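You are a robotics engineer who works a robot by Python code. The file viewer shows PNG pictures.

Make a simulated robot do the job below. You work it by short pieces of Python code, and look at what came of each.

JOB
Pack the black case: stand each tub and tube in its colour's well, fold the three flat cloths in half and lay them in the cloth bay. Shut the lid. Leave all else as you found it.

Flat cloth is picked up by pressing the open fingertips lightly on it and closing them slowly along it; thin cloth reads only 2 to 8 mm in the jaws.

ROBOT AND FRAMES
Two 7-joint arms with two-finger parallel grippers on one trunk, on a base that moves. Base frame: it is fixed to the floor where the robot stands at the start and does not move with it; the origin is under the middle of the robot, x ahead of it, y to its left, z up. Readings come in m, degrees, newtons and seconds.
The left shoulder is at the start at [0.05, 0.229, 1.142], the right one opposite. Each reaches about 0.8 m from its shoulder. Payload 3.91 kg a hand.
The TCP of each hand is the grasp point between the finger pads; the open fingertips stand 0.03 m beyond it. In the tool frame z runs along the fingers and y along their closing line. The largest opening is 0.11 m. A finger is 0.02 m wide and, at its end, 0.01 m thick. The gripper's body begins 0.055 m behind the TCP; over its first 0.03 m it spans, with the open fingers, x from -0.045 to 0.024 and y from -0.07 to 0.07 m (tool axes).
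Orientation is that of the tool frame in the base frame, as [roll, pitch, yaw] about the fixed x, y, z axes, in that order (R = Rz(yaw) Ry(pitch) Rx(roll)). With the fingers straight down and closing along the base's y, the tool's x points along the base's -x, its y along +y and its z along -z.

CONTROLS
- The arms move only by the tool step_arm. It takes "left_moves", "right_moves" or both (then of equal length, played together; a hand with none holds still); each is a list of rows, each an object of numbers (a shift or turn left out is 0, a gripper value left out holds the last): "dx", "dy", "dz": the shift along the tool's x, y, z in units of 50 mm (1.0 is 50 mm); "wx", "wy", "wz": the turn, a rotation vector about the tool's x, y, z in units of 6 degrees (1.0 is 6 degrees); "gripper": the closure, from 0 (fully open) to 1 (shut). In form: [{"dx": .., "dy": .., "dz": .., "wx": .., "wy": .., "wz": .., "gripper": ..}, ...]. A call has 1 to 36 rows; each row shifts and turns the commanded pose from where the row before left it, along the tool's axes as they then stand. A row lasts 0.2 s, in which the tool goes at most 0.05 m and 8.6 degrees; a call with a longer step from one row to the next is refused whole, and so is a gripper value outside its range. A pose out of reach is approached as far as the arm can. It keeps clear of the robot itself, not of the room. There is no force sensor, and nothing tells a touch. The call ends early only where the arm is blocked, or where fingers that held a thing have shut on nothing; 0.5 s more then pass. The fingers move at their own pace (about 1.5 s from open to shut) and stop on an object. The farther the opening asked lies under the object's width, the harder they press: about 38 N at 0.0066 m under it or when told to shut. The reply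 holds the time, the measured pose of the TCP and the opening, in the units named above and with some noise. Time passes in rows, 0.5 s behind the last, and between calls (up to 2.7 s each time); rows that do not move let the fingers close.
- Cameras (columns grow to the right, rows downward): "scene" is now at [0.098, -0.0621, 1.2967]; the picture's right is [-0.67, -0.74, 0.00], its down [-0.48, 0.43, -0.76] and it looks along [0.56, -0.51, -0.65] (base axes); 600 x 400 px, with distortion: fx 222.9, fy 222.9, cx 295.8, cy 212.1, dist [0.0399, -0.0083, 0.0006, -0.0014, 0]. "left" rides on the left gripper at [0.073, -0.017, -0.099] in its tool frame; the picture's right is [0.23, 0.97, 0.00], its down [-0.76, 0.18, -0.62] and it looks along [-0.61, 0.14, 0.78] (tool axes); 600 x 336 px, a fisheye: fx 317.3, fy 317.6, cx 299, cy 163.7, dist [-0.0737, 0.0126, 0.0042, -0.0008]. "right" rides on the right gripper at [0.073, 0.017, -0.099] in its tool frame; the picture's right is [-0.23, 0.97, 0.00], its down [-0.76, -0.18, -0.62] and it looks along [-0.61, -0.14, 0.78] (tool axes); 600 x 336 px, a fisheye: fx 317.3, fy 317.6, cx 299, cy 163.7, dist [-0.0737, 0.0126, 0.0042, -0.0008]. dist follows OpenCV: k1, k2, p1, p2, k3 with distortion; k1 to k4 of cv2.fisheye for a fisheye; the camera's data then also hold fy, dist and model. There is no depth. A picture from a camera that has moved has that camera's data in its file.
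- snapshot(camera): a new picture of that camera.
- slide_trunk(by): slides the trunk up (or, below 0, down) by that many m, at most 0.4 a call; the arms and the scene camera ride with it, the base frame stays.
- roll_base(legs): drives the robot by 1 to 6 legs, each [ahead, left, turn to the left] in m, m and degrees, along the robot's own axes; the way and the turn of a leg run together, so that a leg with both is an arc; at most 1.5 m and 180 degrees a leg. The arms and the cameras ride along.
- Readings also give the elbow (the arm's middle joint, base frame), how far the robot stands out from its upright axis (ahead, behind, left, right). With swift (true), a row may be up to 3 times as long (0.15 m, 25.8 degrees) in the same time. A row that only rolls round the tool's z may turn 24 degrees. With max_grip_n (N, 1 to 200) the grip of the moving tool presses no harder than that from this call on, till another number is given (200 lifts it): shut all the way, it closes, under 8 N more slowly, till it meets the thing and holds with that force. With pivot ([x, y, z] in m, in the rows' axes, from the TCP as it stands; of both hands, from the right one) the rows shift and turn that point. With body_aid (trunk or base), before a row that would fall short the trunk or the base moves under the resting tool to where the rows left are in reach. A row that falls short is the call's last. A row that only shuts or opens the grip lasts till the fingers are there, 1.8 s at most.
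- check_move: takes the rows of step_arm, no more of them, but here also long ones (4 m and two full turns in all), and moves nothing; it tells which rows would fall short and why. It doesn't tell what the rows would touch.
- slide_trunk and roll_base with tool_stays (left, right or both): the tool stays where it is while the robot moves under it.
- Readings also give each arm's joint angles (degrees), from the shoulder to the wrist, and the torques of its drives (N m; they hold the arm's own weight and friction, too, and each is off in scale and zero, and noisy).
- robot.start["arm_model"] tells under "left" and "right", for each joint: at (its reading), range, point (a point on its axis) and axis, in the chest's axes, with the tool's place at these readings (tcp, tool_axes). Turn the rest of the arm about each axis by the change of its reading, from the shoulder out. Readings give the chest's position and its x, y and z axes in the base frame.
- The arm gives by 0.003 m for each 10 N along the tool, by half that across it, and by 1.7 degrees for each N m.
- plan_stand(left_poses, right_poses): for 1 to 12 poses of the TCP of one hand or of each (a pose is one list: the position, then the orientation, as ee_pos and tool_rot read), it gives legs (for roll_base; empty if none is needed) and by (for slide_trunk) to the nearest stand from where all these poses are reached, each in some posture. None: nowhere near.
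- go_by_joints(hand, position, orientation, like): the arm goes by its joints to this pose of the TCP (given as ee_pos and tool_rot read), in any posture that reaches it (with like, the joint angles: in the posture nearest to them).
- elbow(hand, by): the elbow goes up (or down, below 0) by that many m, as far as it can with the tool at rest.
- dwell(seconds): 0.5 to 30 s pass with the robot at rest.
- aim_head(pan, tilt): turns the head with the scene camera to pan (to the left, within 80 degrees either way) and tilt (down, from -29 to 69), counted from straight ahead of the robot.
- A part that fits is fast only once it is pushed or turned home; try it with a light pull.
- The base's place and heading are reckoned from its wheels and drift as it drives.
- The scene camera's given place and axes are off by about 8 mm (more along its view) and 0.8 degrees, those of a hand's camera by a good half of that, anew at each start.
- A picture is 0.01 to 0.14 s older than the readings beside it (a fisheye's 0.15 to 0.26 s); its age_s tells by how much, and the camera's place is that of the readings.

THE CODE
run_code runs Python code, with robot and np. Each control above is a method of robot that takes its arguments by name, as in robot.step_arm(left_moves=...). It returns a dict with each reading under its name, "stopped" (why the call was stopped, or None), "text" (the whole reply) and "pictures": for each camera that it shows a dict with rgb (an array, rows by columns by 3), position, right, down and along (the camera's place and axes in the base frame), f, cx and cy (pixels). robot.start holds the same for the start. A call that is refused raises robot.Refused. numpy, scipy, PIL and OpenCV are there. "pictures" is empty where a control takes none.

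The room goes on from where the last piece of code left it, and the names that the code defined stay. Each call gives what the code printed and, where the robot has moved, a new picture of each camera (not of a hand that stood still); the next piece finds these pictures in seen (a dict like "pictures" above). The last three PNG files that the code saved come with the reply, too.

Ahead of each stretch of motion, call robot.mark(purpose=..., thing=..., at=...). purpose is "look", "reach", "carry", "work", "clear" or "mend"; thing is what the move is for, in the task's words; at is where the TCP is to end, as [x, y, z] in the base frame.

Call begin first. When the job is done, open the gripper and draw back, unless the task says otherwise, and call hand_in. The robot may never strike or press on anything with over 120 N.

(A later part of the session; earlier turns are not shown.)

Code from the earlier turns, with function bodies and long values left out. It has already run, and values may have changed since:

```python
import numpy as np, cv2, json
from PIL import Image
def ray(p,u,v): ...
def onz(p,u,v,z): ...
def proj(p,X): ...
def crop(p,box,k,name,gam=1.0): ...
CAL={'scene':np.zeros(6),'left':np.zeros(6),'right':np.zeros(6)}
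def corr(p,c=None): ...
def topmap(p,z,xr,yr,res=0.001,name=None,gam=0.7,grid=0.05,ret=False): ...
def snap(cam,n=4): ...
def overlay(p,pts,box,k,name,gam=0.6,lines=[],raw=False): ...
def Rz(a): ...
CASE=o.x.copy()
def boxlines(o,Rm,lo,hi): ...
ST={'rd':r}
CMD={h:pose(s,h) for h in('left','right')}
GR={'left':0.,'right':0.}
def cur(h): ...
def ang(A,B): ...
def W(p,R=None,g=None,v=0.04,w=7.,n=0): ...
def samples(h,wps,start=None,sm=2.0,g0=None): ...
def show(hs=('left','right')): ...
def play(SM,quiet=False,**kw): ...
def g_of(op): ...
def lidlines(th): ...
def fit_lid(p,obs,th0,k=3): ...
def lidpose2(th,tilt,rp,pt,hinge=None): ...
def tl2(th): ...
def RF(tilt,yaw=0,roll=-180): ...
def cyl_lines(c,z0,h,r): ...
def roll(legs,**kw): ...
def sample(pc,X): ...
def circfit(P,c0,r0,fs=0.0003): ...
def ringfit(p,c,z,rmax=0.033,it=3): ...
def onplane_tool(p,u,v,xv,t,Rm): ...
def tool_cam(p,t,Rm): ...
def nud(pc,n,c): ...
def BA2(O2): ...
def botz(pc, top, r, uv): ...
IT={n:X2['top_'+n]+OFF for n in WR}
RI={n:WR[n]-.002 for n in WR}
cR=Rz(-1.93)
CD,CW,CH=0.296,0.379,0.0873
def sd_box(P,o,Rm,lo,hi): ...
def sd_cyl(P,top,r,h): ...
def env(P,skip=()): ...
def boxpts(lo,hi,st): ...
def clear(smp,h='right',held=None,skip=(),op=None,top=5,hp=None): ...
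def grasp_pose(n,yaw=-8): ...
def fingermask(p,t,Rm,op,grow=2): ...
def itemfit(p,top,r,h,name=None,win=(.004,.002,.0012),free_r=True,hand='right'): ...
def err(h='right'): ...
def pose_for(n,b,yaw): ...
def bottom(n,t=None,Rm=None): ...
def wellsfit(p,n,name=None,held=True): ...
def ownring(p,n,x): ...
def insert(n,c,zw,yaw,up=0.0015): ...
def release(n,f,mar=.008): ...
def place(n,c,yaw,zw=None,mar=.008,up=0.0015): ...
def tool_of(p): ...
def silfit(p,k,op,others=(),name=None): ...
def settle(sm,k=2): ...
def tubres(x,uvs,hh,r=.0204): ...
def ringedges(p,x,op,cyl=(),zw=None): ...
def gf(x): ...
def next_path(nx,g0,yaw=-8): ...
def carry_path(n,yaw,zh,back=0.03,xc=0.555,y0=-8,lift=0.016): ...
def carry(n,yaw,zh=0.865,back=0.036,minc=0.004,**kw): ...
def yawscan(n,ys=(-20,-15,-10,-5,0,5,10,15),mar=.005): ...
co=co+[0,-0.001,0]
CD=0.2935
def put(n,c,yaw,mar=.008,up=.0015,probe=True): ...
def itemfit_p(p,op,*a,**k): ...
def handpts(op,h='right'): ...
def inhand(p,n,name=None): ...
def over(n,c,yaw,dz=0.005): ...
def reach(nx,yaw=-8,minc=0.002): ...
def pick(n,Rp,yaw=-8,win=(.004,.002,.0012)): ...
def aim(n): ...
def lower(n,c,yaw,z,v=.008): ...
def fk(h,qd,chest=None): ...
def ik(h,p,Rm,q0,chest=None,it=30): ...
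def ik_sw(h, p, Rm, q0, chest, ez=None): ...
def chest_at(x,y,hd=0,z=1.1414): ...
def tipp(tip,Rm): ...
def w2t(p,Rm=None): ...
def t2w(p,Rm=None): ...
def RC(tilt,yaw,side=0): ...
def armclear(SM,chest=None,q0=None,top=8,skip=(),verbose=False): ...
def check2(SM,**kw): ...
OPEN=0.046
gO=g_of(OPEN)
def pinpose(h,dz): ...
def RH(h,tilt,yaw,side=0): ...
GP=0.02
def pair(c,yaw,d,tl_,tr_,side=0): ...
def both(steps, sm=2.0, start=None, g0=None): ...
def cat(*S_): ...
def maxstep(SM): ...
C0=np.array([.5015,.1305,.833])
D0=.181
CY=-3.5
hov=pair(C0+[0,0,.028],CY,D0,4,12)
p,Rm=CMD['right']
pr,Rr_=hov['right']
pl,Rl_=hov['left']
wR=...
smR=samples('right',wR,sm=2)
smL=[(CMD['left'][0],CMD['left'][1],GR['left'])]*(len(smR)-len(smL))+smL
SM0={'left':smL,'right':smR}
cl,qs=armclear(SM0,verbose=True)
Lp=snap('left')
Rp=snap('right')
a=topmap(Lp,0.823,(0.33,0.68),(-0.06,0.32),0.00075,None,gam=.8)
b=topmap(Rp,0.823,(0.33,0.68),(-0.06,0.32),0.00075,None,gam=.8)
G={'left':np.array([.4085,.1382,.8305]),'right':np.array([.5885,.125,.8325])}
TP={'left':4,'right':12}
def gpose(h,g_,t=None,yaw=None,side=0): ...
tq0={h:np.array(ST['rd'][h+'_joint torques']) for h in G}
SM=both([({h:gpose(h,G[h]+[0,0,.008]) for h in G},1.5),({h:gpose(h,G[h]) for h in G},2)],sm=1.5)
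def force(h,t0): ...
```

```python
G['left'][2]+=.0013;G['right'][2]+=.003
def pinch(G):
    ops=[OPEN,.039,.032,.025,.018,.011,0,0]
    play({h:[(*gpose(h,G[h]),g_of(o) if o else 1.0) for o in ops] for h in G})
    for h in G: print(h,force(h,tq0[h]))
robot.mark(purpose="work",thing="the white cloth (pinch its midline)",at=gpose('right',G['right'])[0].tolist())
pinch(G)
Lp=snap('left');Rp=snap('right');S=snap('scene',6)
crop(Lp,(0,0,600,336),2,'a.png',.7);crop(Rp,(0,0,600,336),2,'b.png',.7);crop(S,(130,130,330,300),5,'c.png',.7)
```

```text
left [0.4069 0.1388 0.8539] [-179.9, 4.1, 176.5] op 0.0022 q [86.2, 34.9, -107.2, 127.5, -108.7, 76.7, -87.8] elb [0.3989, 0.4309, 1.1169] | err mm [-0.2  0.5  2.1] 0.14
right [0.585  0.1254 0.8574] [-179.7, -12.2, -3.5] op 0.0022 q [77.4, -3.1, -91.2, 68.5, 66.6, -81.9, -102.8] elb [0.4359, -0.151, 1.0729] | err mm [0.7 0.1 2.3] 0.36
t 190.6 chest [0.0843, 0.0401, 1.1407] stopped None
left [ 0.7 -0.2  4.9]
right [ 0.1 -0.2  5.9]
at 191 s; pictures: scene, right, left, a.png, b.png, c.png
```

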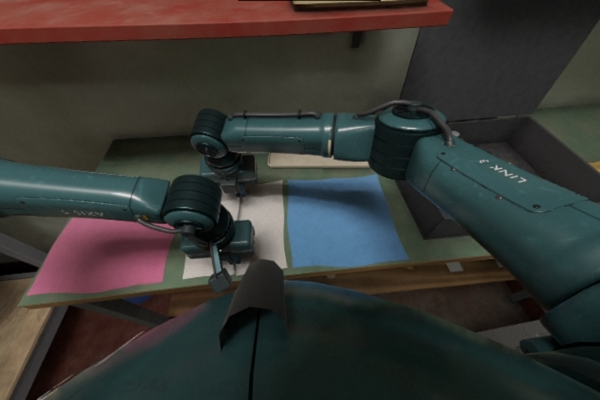

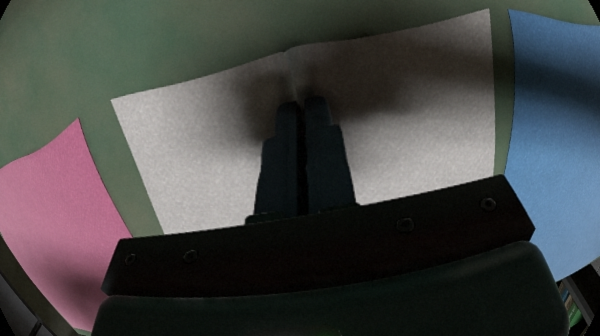

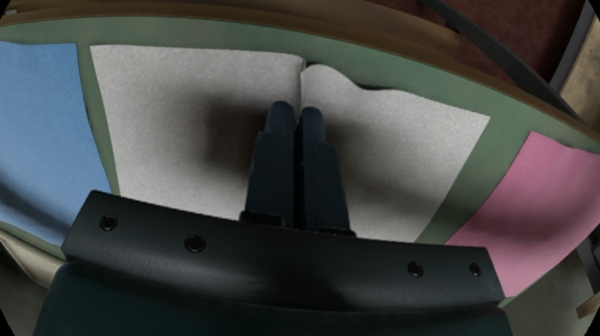

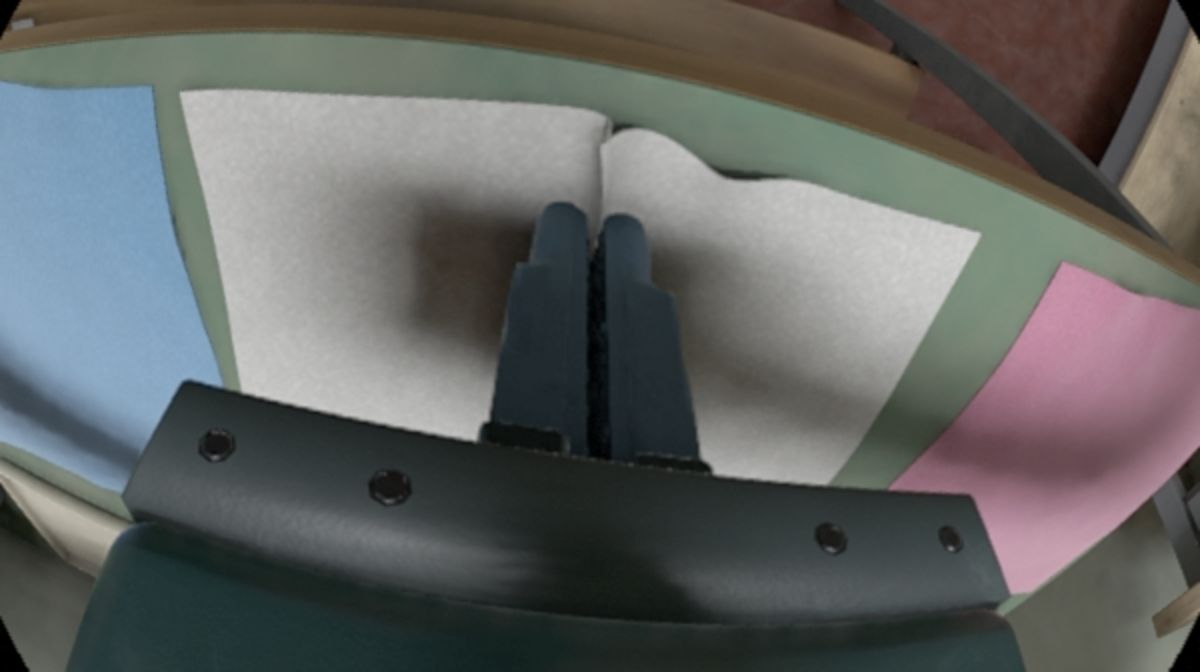

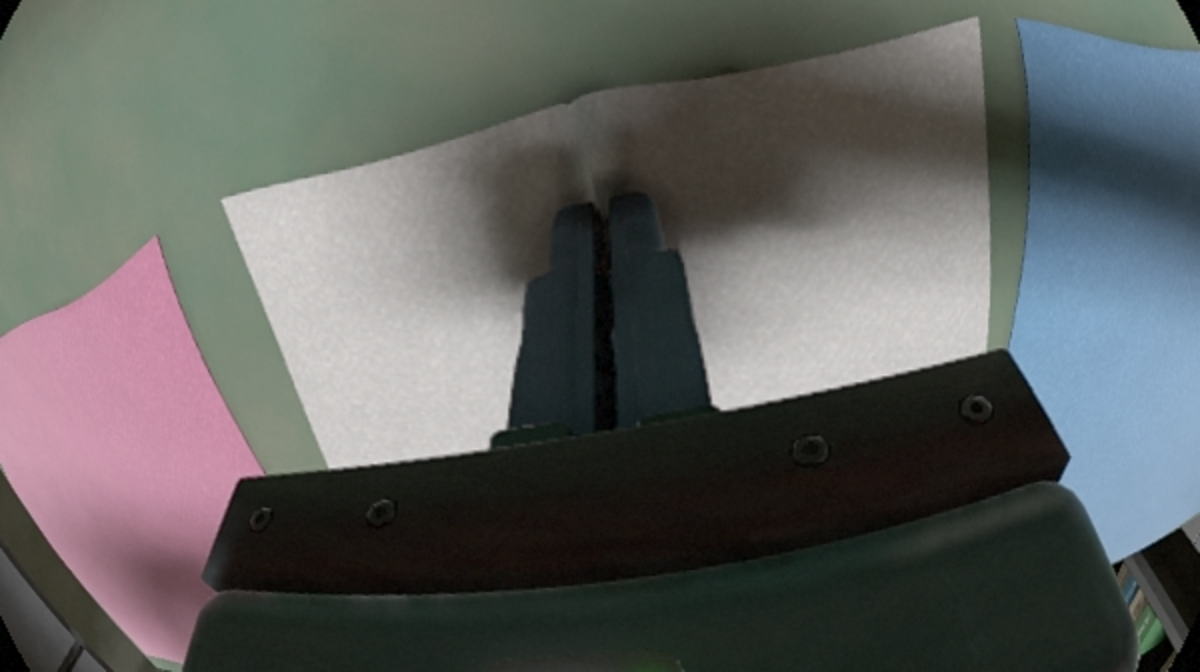

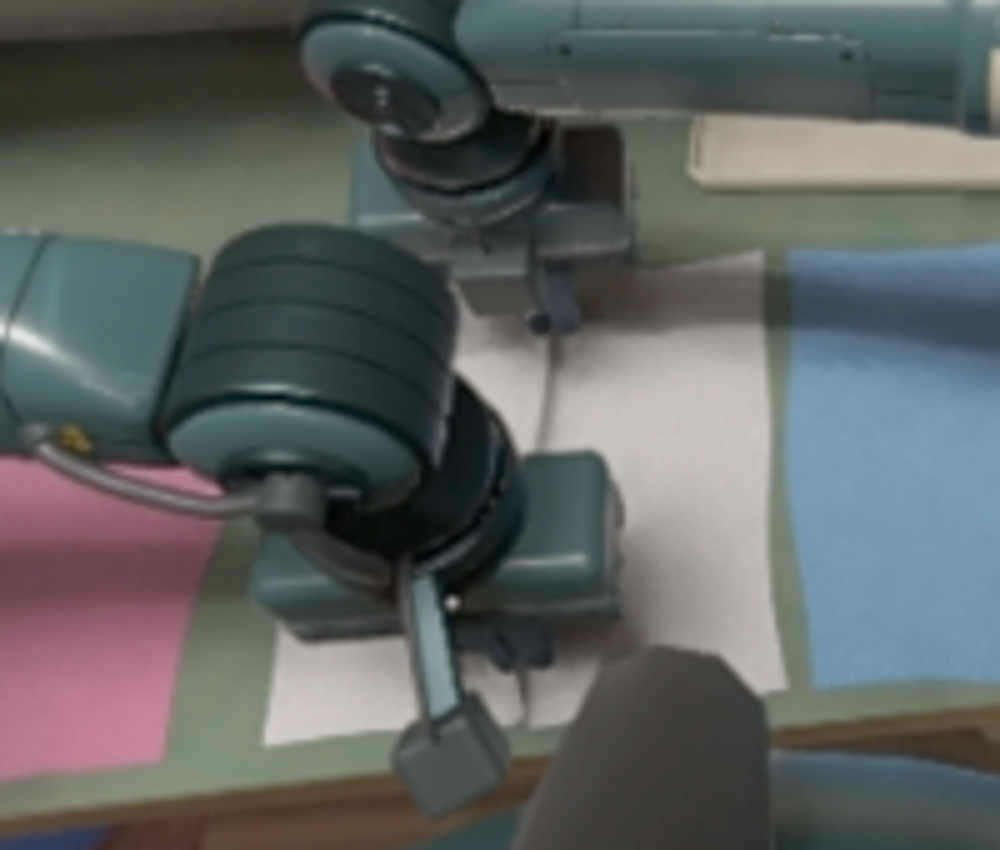

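```python
a=topmap(Lp,0.823,(0.33,0.68),(-0.06,0.32),0.00075,None,gam=.8);b=topmap(Rp,0.823,(0.33,0.68),(-0.06,0.32),0.00075,None,gam=.8)
Image.fromarray(np.hstack([a,b])).save('c.png')
def gpt(h): p,Rm=CMD[h];return t2w(p+GP*Rm[:,2])
gl,gr=gpt('left'),gpt('right');print(gl,gr)
D0=np.linalg.norm((gr-gl)[:2])-.002;C1=(gl+gr)/2;CY1=np.degrees(np.arctan2(*(gr-gl)[1::-1]));print(D0,C1,CY1)
UP=pair([.443,.10,1.06],CY1,D0,12,24)
SM1=both([(pair(C1+[0,0,.05],CY1,D0,5,14),4)],sm=1.5)
SM2=both([(pair([.487,.128,.935],CY1,D0,8,19),3),(pair([.452,.115,.985],CY1,D0,12,24),3),(UP,3.5)],start=SM1)
print(armclear(cat(SM1,SM2))[0],check2(cat(SM1,SM2)))
robot.mark(purpose="work",thing="the white cloth (fold it in half by lifting its midline)",at=UP['right'][0].tolist())
play(SM1)
Lp=snap('left');Rp=snap('right');S=snap('scene',6)
crop(Lp,(0,0,600,336),2,'a.png',.7);crop(Rp,(0,0,600,336),2,'b.png',.7)
```

```text
[0.4085 0.1382 0.8318] [0.5885 0.125  0.8355]
0.17848335103271995 [0.4985 0.1316 0.8337] -4.194182788390818
[('bench', (0.0014, 'l tip', 0)), ('red shelf', (0.0123, 'r camera', 12)), ('arms', (0.0366, 'flange/wrist', 17)), ('wall L', (0.1554, 'r forearm', 0)), ('wall F', (0.1567, 'r forearm', 0)), ('wood shelf', (0.1736, 'r forearm', 17)), ('back', (0.1876, 'r camera', 0)), ('blue', (0.1939, 'r forearm', 0))] every row is in reach
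left [0.4081 0.1393 0.9036] [-179.9, 5.0, 175.6] op 0.0022 q [91.7, 36.2, -102.3, 130.6, -101.5, 80.5, -88.9] elb [0.396, 0.4371, 1.1439] | err mm [0.3 1.  0. ] 0.24
right [0.5833 0.125  0.9024] [-180.0, -13.9, -3.9] op 0.002 q [82.3, -2.2, -90.0, 72.7, 68.8, -85.5, -100.1] elb [0.442, -0.156, 1.1] | err mm [ 0.6 -0.4 -0.7] 0.31
t 192.3 chest [0.0852, 0.0402, 1.141] stopped None
at 192 s; pictures: scene, right, left, c.png, a.png, b.png
```

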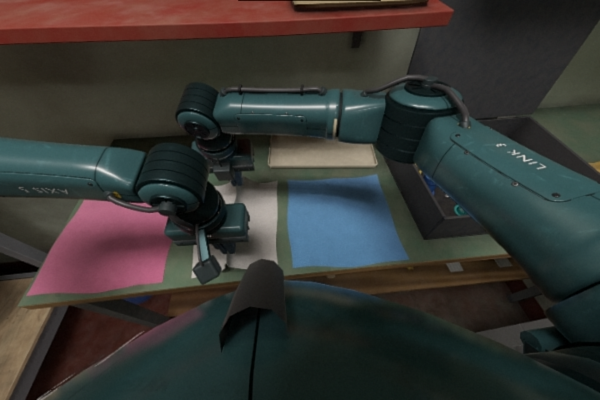

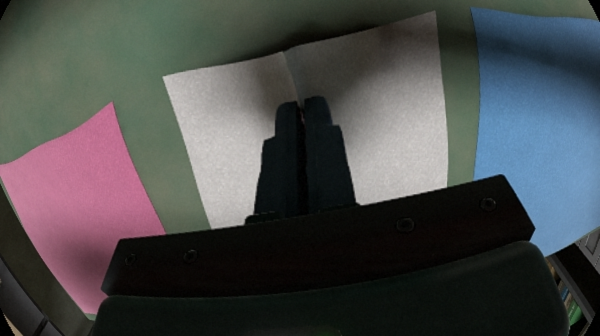

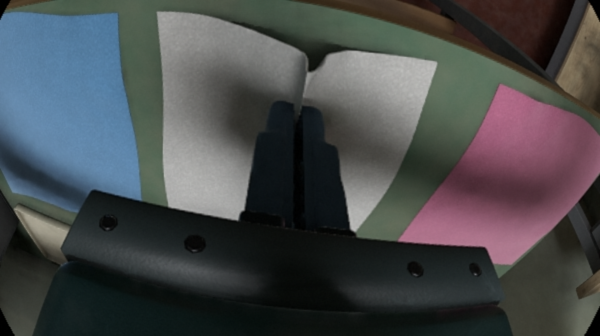

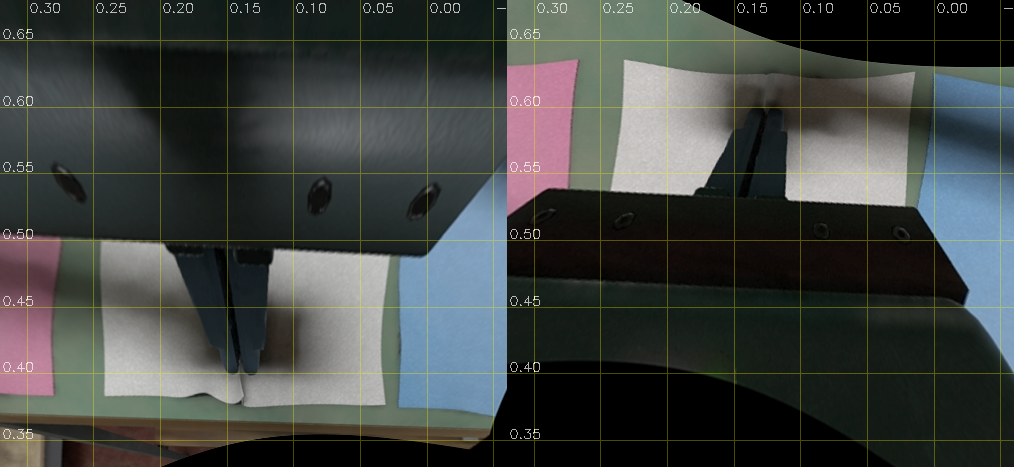

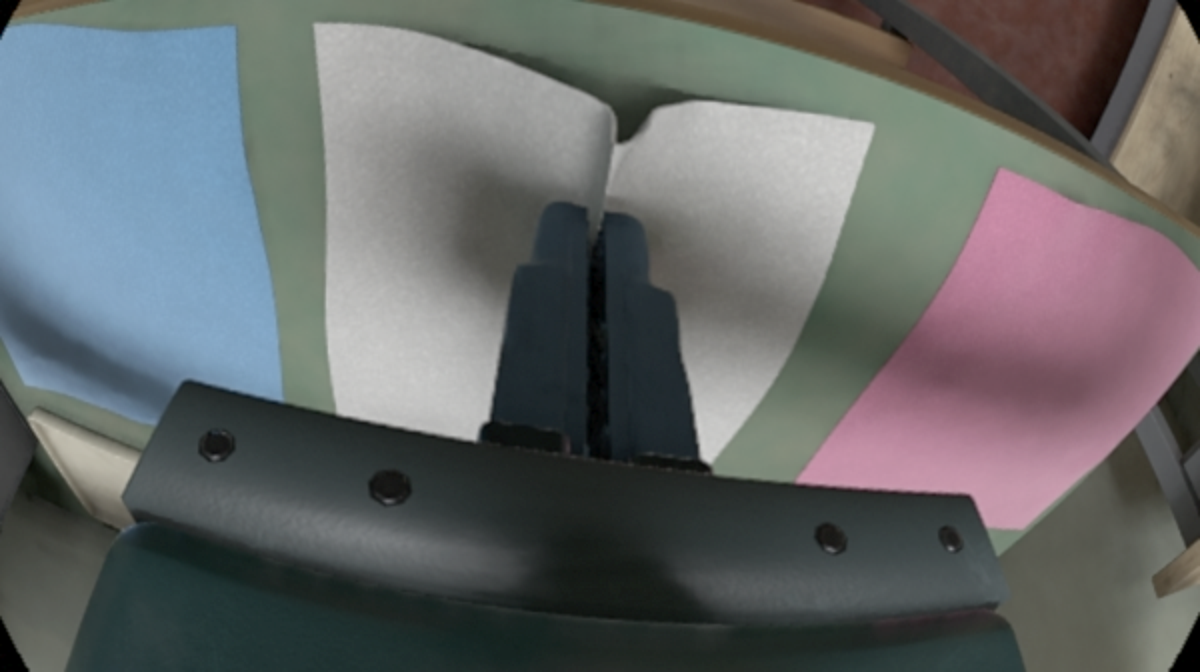

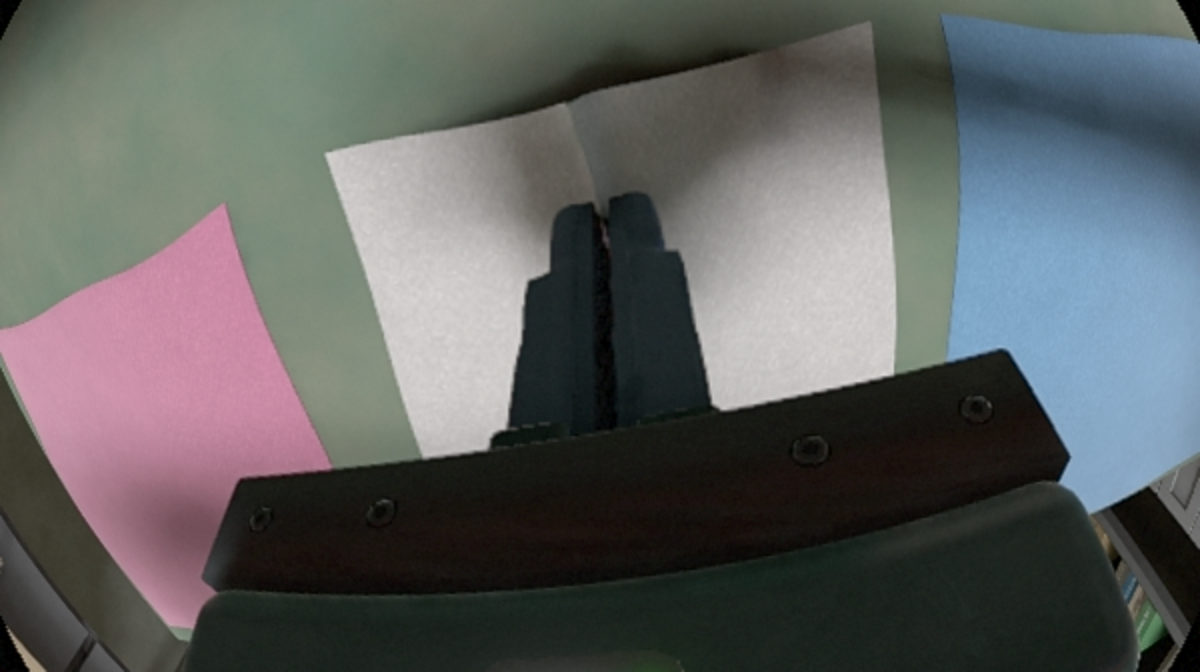

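```python
SM2=both([(pair([.478,.128,.932],CY1,D0,9,20),3),(pair([.447,.115,.98],CY1,D0,12,24),3),(UP,4)])
cl,qs=armclear(SM2);print(cl,check2(SM2));assert dict(cl)['red shelf'][0]>.017
play({h:settle(v,2) for h,v in SM2.items()})
Lp=snap('left');Rp=snap('right');S=snap('scene',6)
crop(Lp,(0,0,600,336),2,'a.png',.7);crop(Rp,(0,0,600,336),2,'b.png',.7);crop(S,(130,80,400,320),4,'c.png',.7)
```

```text
[('red shelf', (0.0194, 'r camera', 6)), ('arms', (0.0366, 'flange/wrist', 11)), ('bench', (0.0522, 'r tip', 0)), ('wood shelf', (0.1715, 'r forearm', 11)), ('wall L', (0.1742, 'r forearm', 0)), ('wall F', (0.1756, 'r upper', 0)), ('back', (0.1967, 'r camera', 0)), ('blue', (0.2086, 'r forearm', 0))] every row is in reach
left [0.3502 0.107  1.0797] [179.8, 12.0, 175.7] op 0.0022 q [112.7, 28.0, -78.8, 135.3, -71.9, 93.8, -75.3] elb [0.3941, 0.3978, 1.2529] | err mm [0.3 0.2 0.1] 0.21
right [0.525  0.0937 1.0775] [-179.9, -24.0, -4.3] op 0.002 q [101.7, 5.5, -81.9, 95.7, 78.5, -99.5, -87.5] elb [0.4391, -0.198, 1.206] | err mm [ 1.1 -0.4 -0.8] 0.11
t 195.2 chest [0.0849, 0.0403, 1.1402] stopped None
at 195 s; pictures: scene, right, left, a.png, b.png, c.png
```

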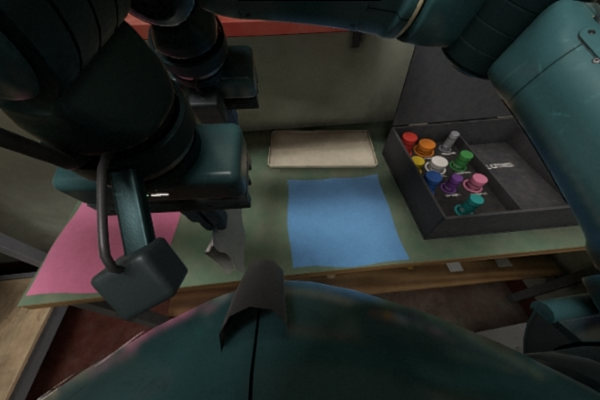

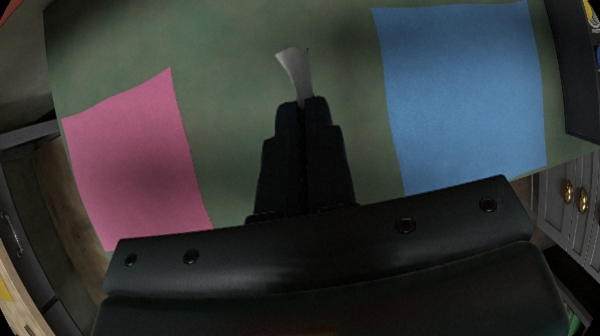

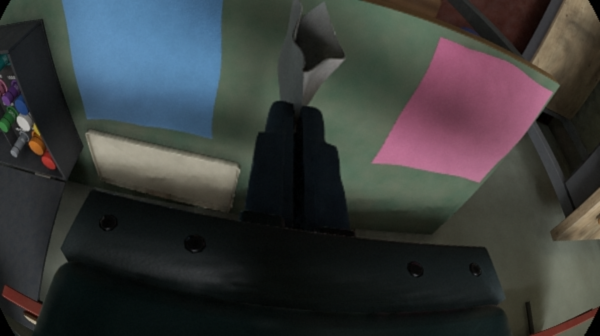

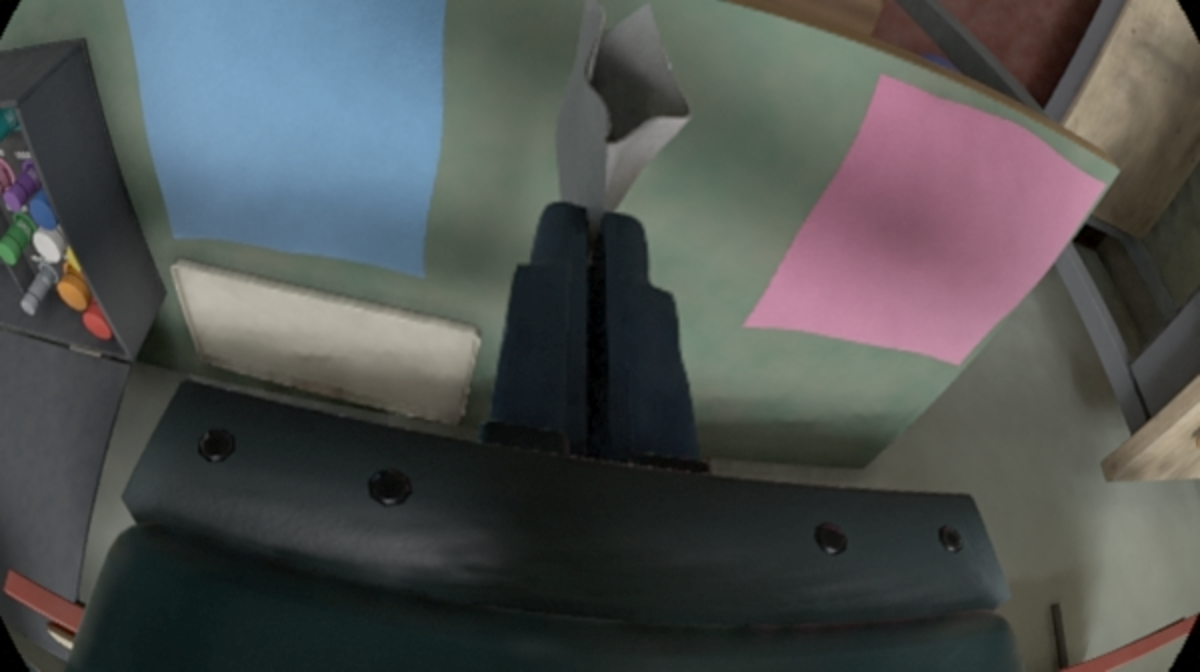

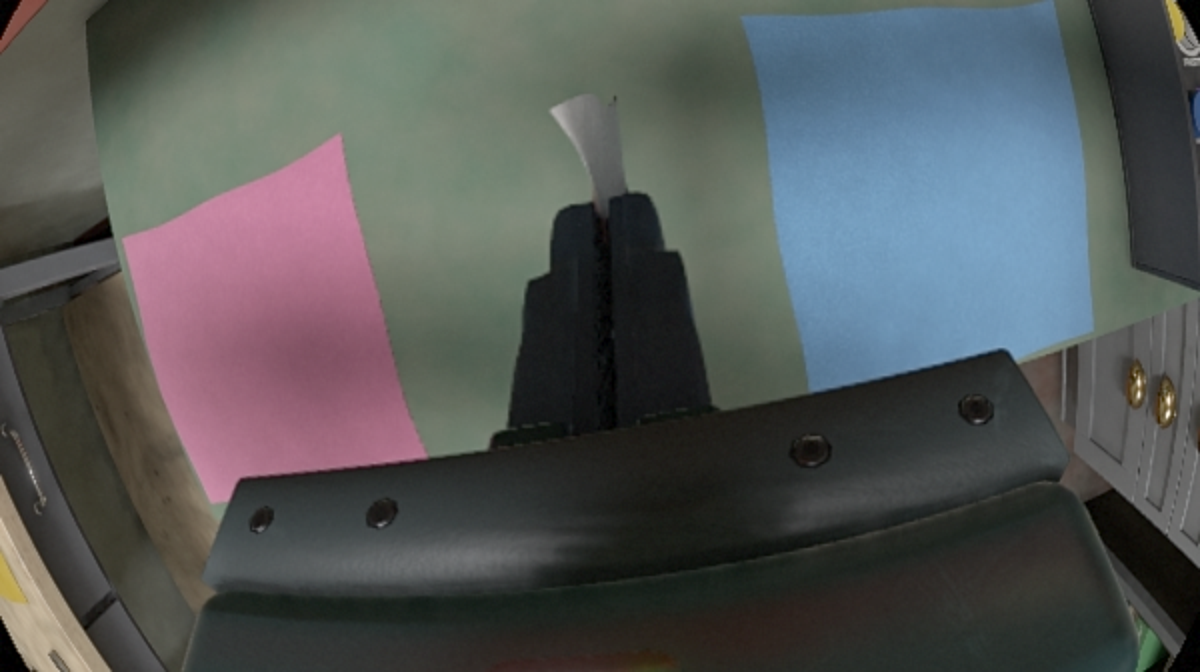

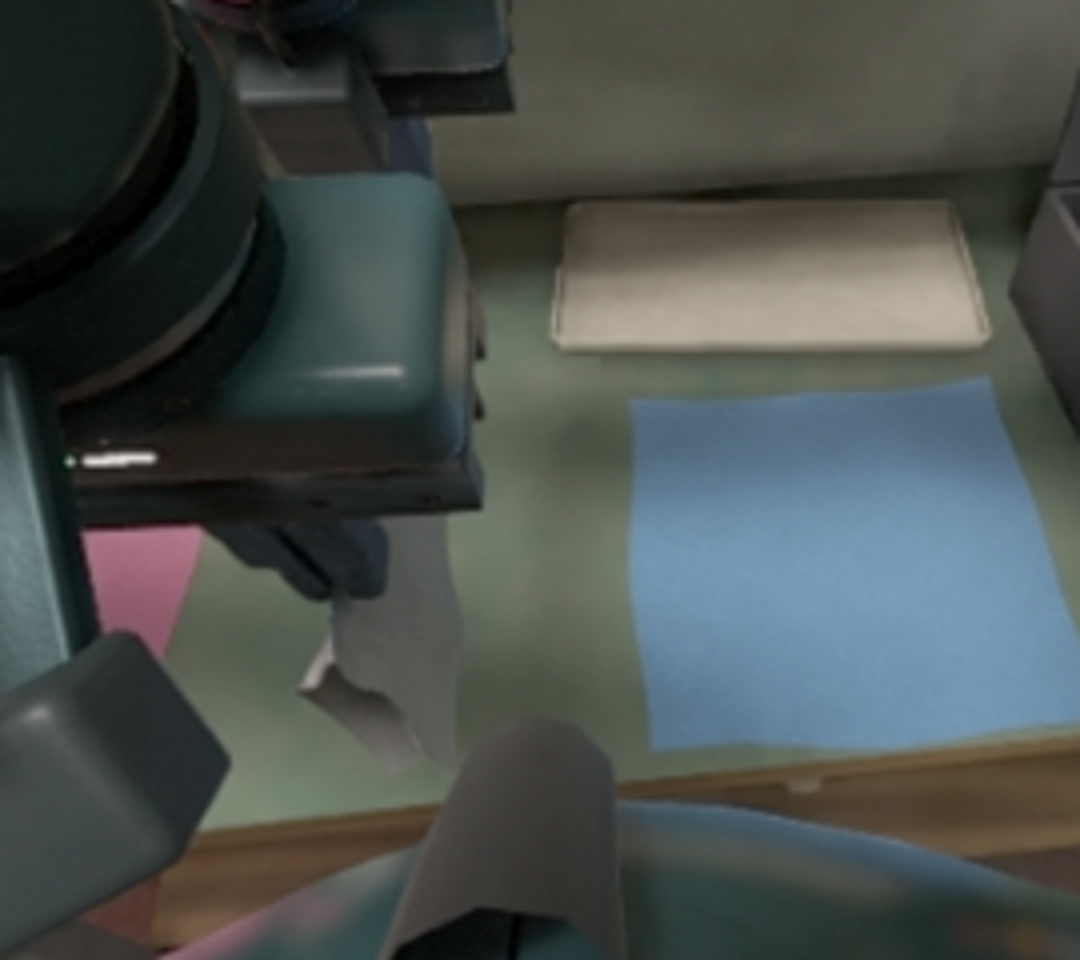

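```python
Sc,Lc,Rc=corr(S),corr(Lp),corr(Rp)
def tri2(obs):
    A=np.zeros((3,3));b=np.zeros(3)
    for p,u,v in obs:
        o,d=ray(p,u,v);d=d/np.linalg.norm(d);M=np.eye(3)-np.outer(d,d);A+=M;b+=M@o
    X=np.linalg.solve(A,b);return np.round(X,4),[np.round(proj(p,X)[0]-[u,v],1) for p,u,v in obs]
s4=lambda u,v:(Sc,130+(u+.5)/4-.5,80+(v+.5)/4-.5);l2=lambda u,v:(Lc,(u+.5)/2-.5,(v+.5)/2-.5)
print('corner L',tri2([s4(395,772),l2(648,6)]));print('fold end',tri2([s4(333,665),l2(608,143)]));print('bulge',tri2([s4(298,692),l2(690,117)]));print('corner R',tri2([s4(450,766),l2(592,-2)]))
print(gpt('left'),gpt('right'))
for z in(.93,.94,1.03): print(z,onz(Rc,275,54,z),onz(Rc,307,48,z),onz(Rc,296,47,z))
crop(Rp,(250,20,350,120),8,'a.png',.6)
```

```text
corner L (array([0.3386, 0.1213, 0.9307]), [array([-0.,  0.]), array([-0.,  0.])])
fold end (array([0.3225, 0.1066, 1.0554]), [array([-0.5, -1. ]), array([-0.5, -3. ])])
bulge (array([0.3347, 0.1292, 1.0183]), [array([-0.3, -0.7]), array([-0.2, -1.8])])
corner R (array([0.3388, 0.1   , 0.9295]), [array([ 0. , -0.3]), array([ 0.2, -0.5])])
[0.354  0.1065 1.06  ] [0.532  0.0935 1.06  ]
0.93 [0.5867 0.1149 0.93  ] [0.5835 0.087  0.93  ] [0.5871 0.0957 0.93  ]
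0.94 [0.5854 0.1135 0.94  ] [0.5823 0.0866 0.94  ] [0.5858 0.095  0.94  ]
1.03 [0.5737 0.1008 1.03  ] [0.5716 0.0831 1.03  ] [0.5739 0.0887 1.03  ]
at 195 s; pictures: a.png
```

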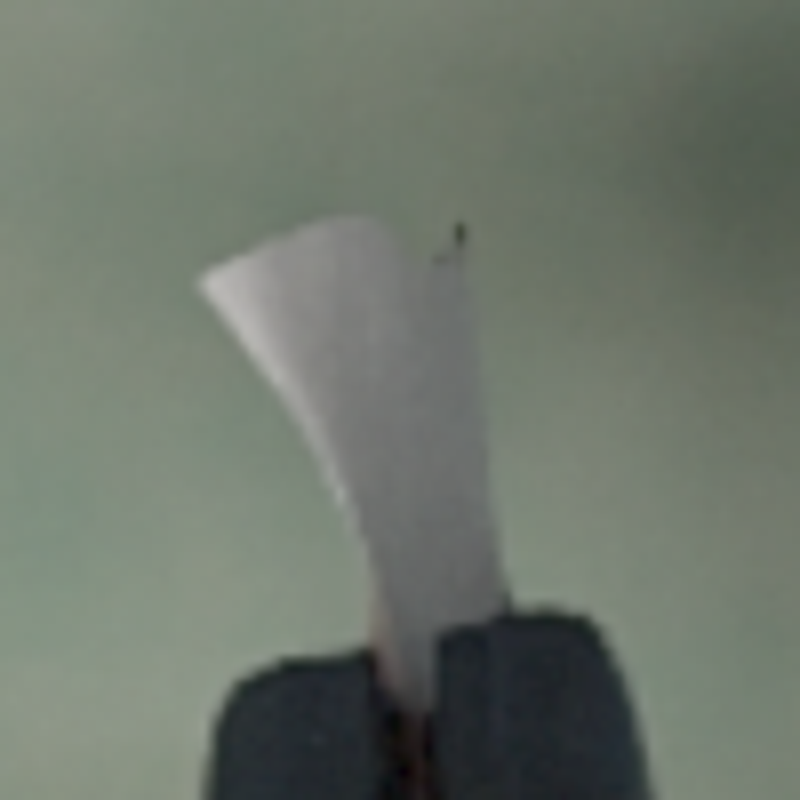

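```python
CYAW=CASE[2];print(CYAW,co,CD,CW)
def bay(xc,yc,z): return np.array([xc+(yc+.575)*np.tan(np.radians(-CYAW)),yc,z])
def laypath(d,xc=.532,zf=0.829,hang=.13,ys=-.667,ye=-.521,zend=.020):
    zt=zf+hang
    A=[(pair([.47,-.47,1.062],-6,d,13,25,3),4),(pair(bay(xc-.008,-.585,1.058),CYAW,d,13,26,7),4),(pair(bay(xc,-.625,1.035),CYAW,d,12,25,9),2.5)]
    B=[(pair(bay(xc,-.64,1.005),CYAW,d,10,23,10),2),(pair(bay(xc,ys,zt+.004),CYAW,d,9,22,10),3)]
    C=[(pair(bay(xc,ys+.032,zt-.009),CYAW,d,9,22,10),2.2),(pair(bay(xc,ys+.082,zt-.047),CYAW,d,9,22,9),3),(pair(bay(xc,ye-.026,zf+zend+.021),CYAW,d,9,22,6),3),(pair(bay(xc,ye,zf+zend),CYAW,d,9,22,4),2.5)]
    return A,B,C
def moved(x,y,hd):
    b=ST['rd']['robot x, y, heading'];c0=np.array([b[0],b[1],0]);Rr=Rz(hd-b[2]);c1=np.array([x,y,0])
    st={h:[(c1+Rr@(CMD[h][0]-c0),Rr@CMD[h][1],GR[h])] for h in CMD}
    return st,(c1+Rr@(np.array(ST['rd']['chest position'])-c0),Rr@np.array(ST['rd']['chest axes']).T)
st,ch=moved(.05,-.38,-10);print(st['left'][0][0],st['right'][0][0])
A,B,C=laypath(D0);SM=both(A+B+C,start=st,sm=1.5)
cl,qs=armclear(SM,chest=ch,top=10,verbose=True);print(cl)
def leg(x,y,hd):
    b=ST['rd']['robot x, y, heading'];th=hd-b[2];v=Rz(-b[2]-th/2)@[x-b[0],y-b[1],0];v=v/np.sinc(np.radians(th)/2/np.pi);return [round(float(v[0]),4),round(float(v[1]),4),round(float(th),2)]
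print(leg(.05,-.38,-10))
```

```text
-1.9285362247833473 [ 0.4018 -0.2828  0.8236] 0.2935 0.379
[ 0.3238 -0.3591  1.0796] [ 0.4931 -0.4016  1.0783]
0 left [113.  27. -79. 134. -73.  93. -75.] [ 0.419 -0.086  1.253]
0 right [102.   6. -82.  96.  78. -99. -89.] [ 0.358 -0.679  1.206]
4 left [111.  12. -85. 112. -80.  91. -75.] [ 0.429 -0.165  1.253]
4 right [ 101.   16.  -83.   92.   76.  -94. -110.] [ 0.343 -0.731  1.2  ]
8 left [109.  -5. -88.  84. -85.  87. -82.] [ 0.418 -0.257  1.239]
8 right [ 100.   26.  -85.   86.   74.  -89. -131.] [ 0.32  -0.779  1.19 ]
12 left [103. -13. -90.  73. -88.  82. -85.] [ 0.411 -0.297  1.207]
12 right [  96.   31.  -88.   84.   71.  -86. -136.] [ 0.309 -0.799  1.17 ]
16 left [ 97. -17. -94.  67. -90.  77. -87.] [ 0.406 -0.318  1.177]
16 right [  92.   33.  -90.   84.   69.  -81. -137.] [ 0.303 -0.809  1.147]
20 left [ 95.  -5. -98.  84. -94.  74. -81.] [ 0.433 -0.262  1.165]
20 right [  88.   25.  -92.   83.   66.  -80. -129.] [ 0.327 -0.774  1.129]
24 left [  92.    1. -104.   92.  -98.   72.  -79.] [ 0.443 -0.229  1.147]
24 right [  83.   19.  -93.   79.   63.  -75. -124.] [ 0.341 -0.743  1.1  ]
27 left [  91.    3. -106.   94. -100.   71.  -78.] [ 0.446 -0.216  1.141]
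27 right [  80.   16.  -94.   76.   61.  -73. -122.] [ 0.345 -0.728  1.088]
[('arms', (-0.0093, 'body/forearm', 10)), ('wall F', (0.0102, 'l body', 27)), ('bench', (0.0118, 'r tip', 27)), ('green', (0.0141, 'r body', 27)), ('divider', (0.0163, 'r shank', 27)), ('lid', (0.0217, 'r camera', 27)), ('foam', (0.0231, 'r shank', 27)), ('wood shelf', (0.0284, 'r camera', 7)), ('wall R', (0.0301, 'r tip', 18)), ('grey', (0.0327, 'r body', 27))]
[0.0033, -0.4211, -9.9]
at 195 s; pictures: none, as the robot has not moved
```

```python
def laypath(d,xc=.532,zf=0.829,hang=.13,ys=-.667,ye=-.521,zend=.020,tl_=(16,13,9),tr_=(24,22,21),sd=10):
    zt=zf+hang
    A=[(pair([.475,-.47,1.062],-4,d,tl_[0]-1,tr_[0],sd*.3),4),(pair(bay(xc-.008,-.585,1.058),CYAW,d,tl_[0],tr_[0],sd*.7),4),(pair(bay(xc,-.625,1.035),CYAW,d,tl_[0],tr_[0],sd*.9),2.5)]
    B=[(pair(bay(xc,-.64,1.005),CYAW,d,tl_[1]+1,tr_[1],sd),2),(pair(bay(xc,ys,zt+.004),CYAW,d,tl_[1],tr_[1],sd),3)]
    C=[(pair(bay(xc,ys+.032,zt-.009),CYAW,d,tl_[1],tr_[1],sd),2.2),(pair(bay(xc,ys+.082,zt-.047),CYAW,d,tl_[1]-2,tr_[2],sd*.8),3),(pair(bay(xc,ye-.026,zf+zend+.021),CYAW,d,tl_[2],tr_[2],sd*.5),3),(pair(bay(xc,ye,zf+zend),CYAW,d,tl_[2],tr_[2],sd*.3),2.5)]
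    return A,B,C
for (bx,by,bh),sd in [((.075,-.40,0),10),((.075,-.41,0),12),((.075,-.40,-4),10),((.075,-.39,-6),10),((.075,-.40,-6),5),((.09,-.40,-3),10)]:
    st,ch=moved(bx,by,bh);A,B,C=laypath(D0,sd=sd);SM=both(A+B+C,start=st,sm=1.5)
    cl,qs=armclear(SM,chest=ch,top=5);print((bx,by,bh),sd,cl)
```

```text
(0.075, -0.4, 0) 10 [('reach left', (-0.0276, 'ik', 15)), ('wall F', (0.0107, 'l body', 27)), ('bench', (0.012, 'r tip', 27)), ('arms', (0.0146, 'body/forearm', 11)), ('green', (0.0161, 'r body', 27))]
(0.075, -0.41, 0) 12 [('wall F', (0.0103, 'l body', 27)), ('bench', (0.0119, 'r tip', 27)), ('green', (0.0154, 'r body', 27)), ('divider', (0.0165, 'l shank', 27)), ('arms', (0.017, 'body/forearm', 11))]
(0.075, -0.4, -4) 10 [('wall F', (0.0107, 'l body', 27)), ('arms', (0.0119, 'body/forearm', 11)), ('bench', (0.012, 'r tip', 27)), ('green', (0.0161, 'r body', 27)), ('divider', (0.0169, 'r shank', 27))]
(0.075, -0.39, -6) 10 [('arms', (0.0084, 'body/forearm', 11)), ('wall F', (0.0107, 'l body', 27)), ('bench', (0.012, 'r tip', 27)), ('green', (0.0161, 'r body', 27)), ('divider', (0.0169, 'r shank', 27))]
(0.075, -0.4, -6) 5 [('arms', (0.0107, 'body/forearm', 11)), ('wall F', (0.0115, 'l body', 27)), ('bench', (0.0123, 'r tip', 27)), ('green', (0.0177, 'r body', 27)), ('divider', (0.0178, 'r shank', 27))]
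(0.09, -0.4, -3) 10 [('wall F', (0.0107, 'l body', 27)), ('bench', (0.012, 'r tip', 27)), ('green', (0.0161, 'r body', 27)), ('arms', (0.0161, 'body/forearm', 11)), ('divider', (0.0169, 'r shank', 27))]
at 195 s; pictures: none, as the robot has not moved
```

```python
def rollclear(x,y,hd,n=12):
    b=np.array(ST['rd']['robot x, y, heading']);best={}
    for s in np.linspace(0,1,n):
        st,ch=moved(*(b+s*(np.array([x,y,hd])-b)))
        for k,v in armclear(st,chest=ch,top=20)[0]:
            if k not in best or v[0]<best[k][0]: best[k]=(v[0],v[1],round(float(s),2))
    return sorted(best.items(),key=lambda kv:kv[1][0])[:4]
BAYST=(.075,-.40,-3.5)
cl=rollclear(*BAYST);print(cl);assert cl[0][1][0]>.015
CREL={h:CMD[h] for h in CMD}
def roll2(x,y,hd):
    b0=ST['rd']['robot x, y, heading'];old={h:(CMD[h],cur(h)) for h in CMD};lg=leg(x,y,hd);print(lg);rd=roll([lg])
    for h in CMD:   # keep the commanded pose's offset from the measured one
        (pc,Rc_),(pm,Rm_)=old[h];p,Rm=cur(h);T=Rm@Rm_.T;CMD[h]=(p+T@(pc-pm),T@Rc_)
    show();return rd
robot.mark(purpose="carry",thing="the white cloth",at=pair(bay(.532,-.521,.849),CYAW,D0,9,21,3)['right'][0].tolist())
rd=roll2(*BAYST)
Lp=snap('left');Rp=snap('right');S=snap('scene',6)
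def caselines():
    L=boxlines(co,cR,(0,-CW,0),(CD,0,CH))+boxlines(co,cR,(.006,-.2005,.004),(CD-.006,-.1965,.058))
    for k,c in IT.items(): L+=cyl_lines(c,c[2],0,RI[k])[:1]
    return [np.array([w2t(x) for x in l]) for l in L]
overlay(S,[],(150,60,450,320),4,'a.png',.55,caselines());overlay(Rp,[],(0,0,600,336),2,'b.png',.55,caselines());overlay(Lp,[],(0,0,600,336),2,'c.png',.55,caselines())
```

```text
[('red shelf', (0.0272, 'r camera', 0.64)), ('arms', (0.0366, 'flange/wrist', 0.0)), ('wood shelf', (0.0688, 'r camera', 1.0)), ('wall L', (0.1359, 'r tip', 0.82))]
[0.0051, -0.4393, -3.4]
took 4.300000000000011 base [0.0756, -0.4038, -2.7] stopped None [0.48, 0.3, 0.42, 0.3]
left [ 0.3436 -0.3505  1.0795] [179.7, 11.9, 172.7] op 0.0022 q [112.7, 28.1, -78.8, 135.4, -71.9, 93.8, -75.3] elb [0.4033, -0.0619, 1.253] | err mm [0.4 0.2 0.1] 0.21
right [ 0.517  -0.3733  1.0775] [-179.8, -24.0, -7.4] op 0.002 q [101.7, 5.5, -81.9, 95.8, 78.4, -99.5, -87.4] elb [0.4162, -0.6599, 1.2058] | err mm [ 1.1 -0.4 -0.8] 0.11
t 199.5 chest [0.0752, -0.4032, 1.1402] stopped None
at 201 s; pictures: scene, right, left, a.png, b.png, c.png
```

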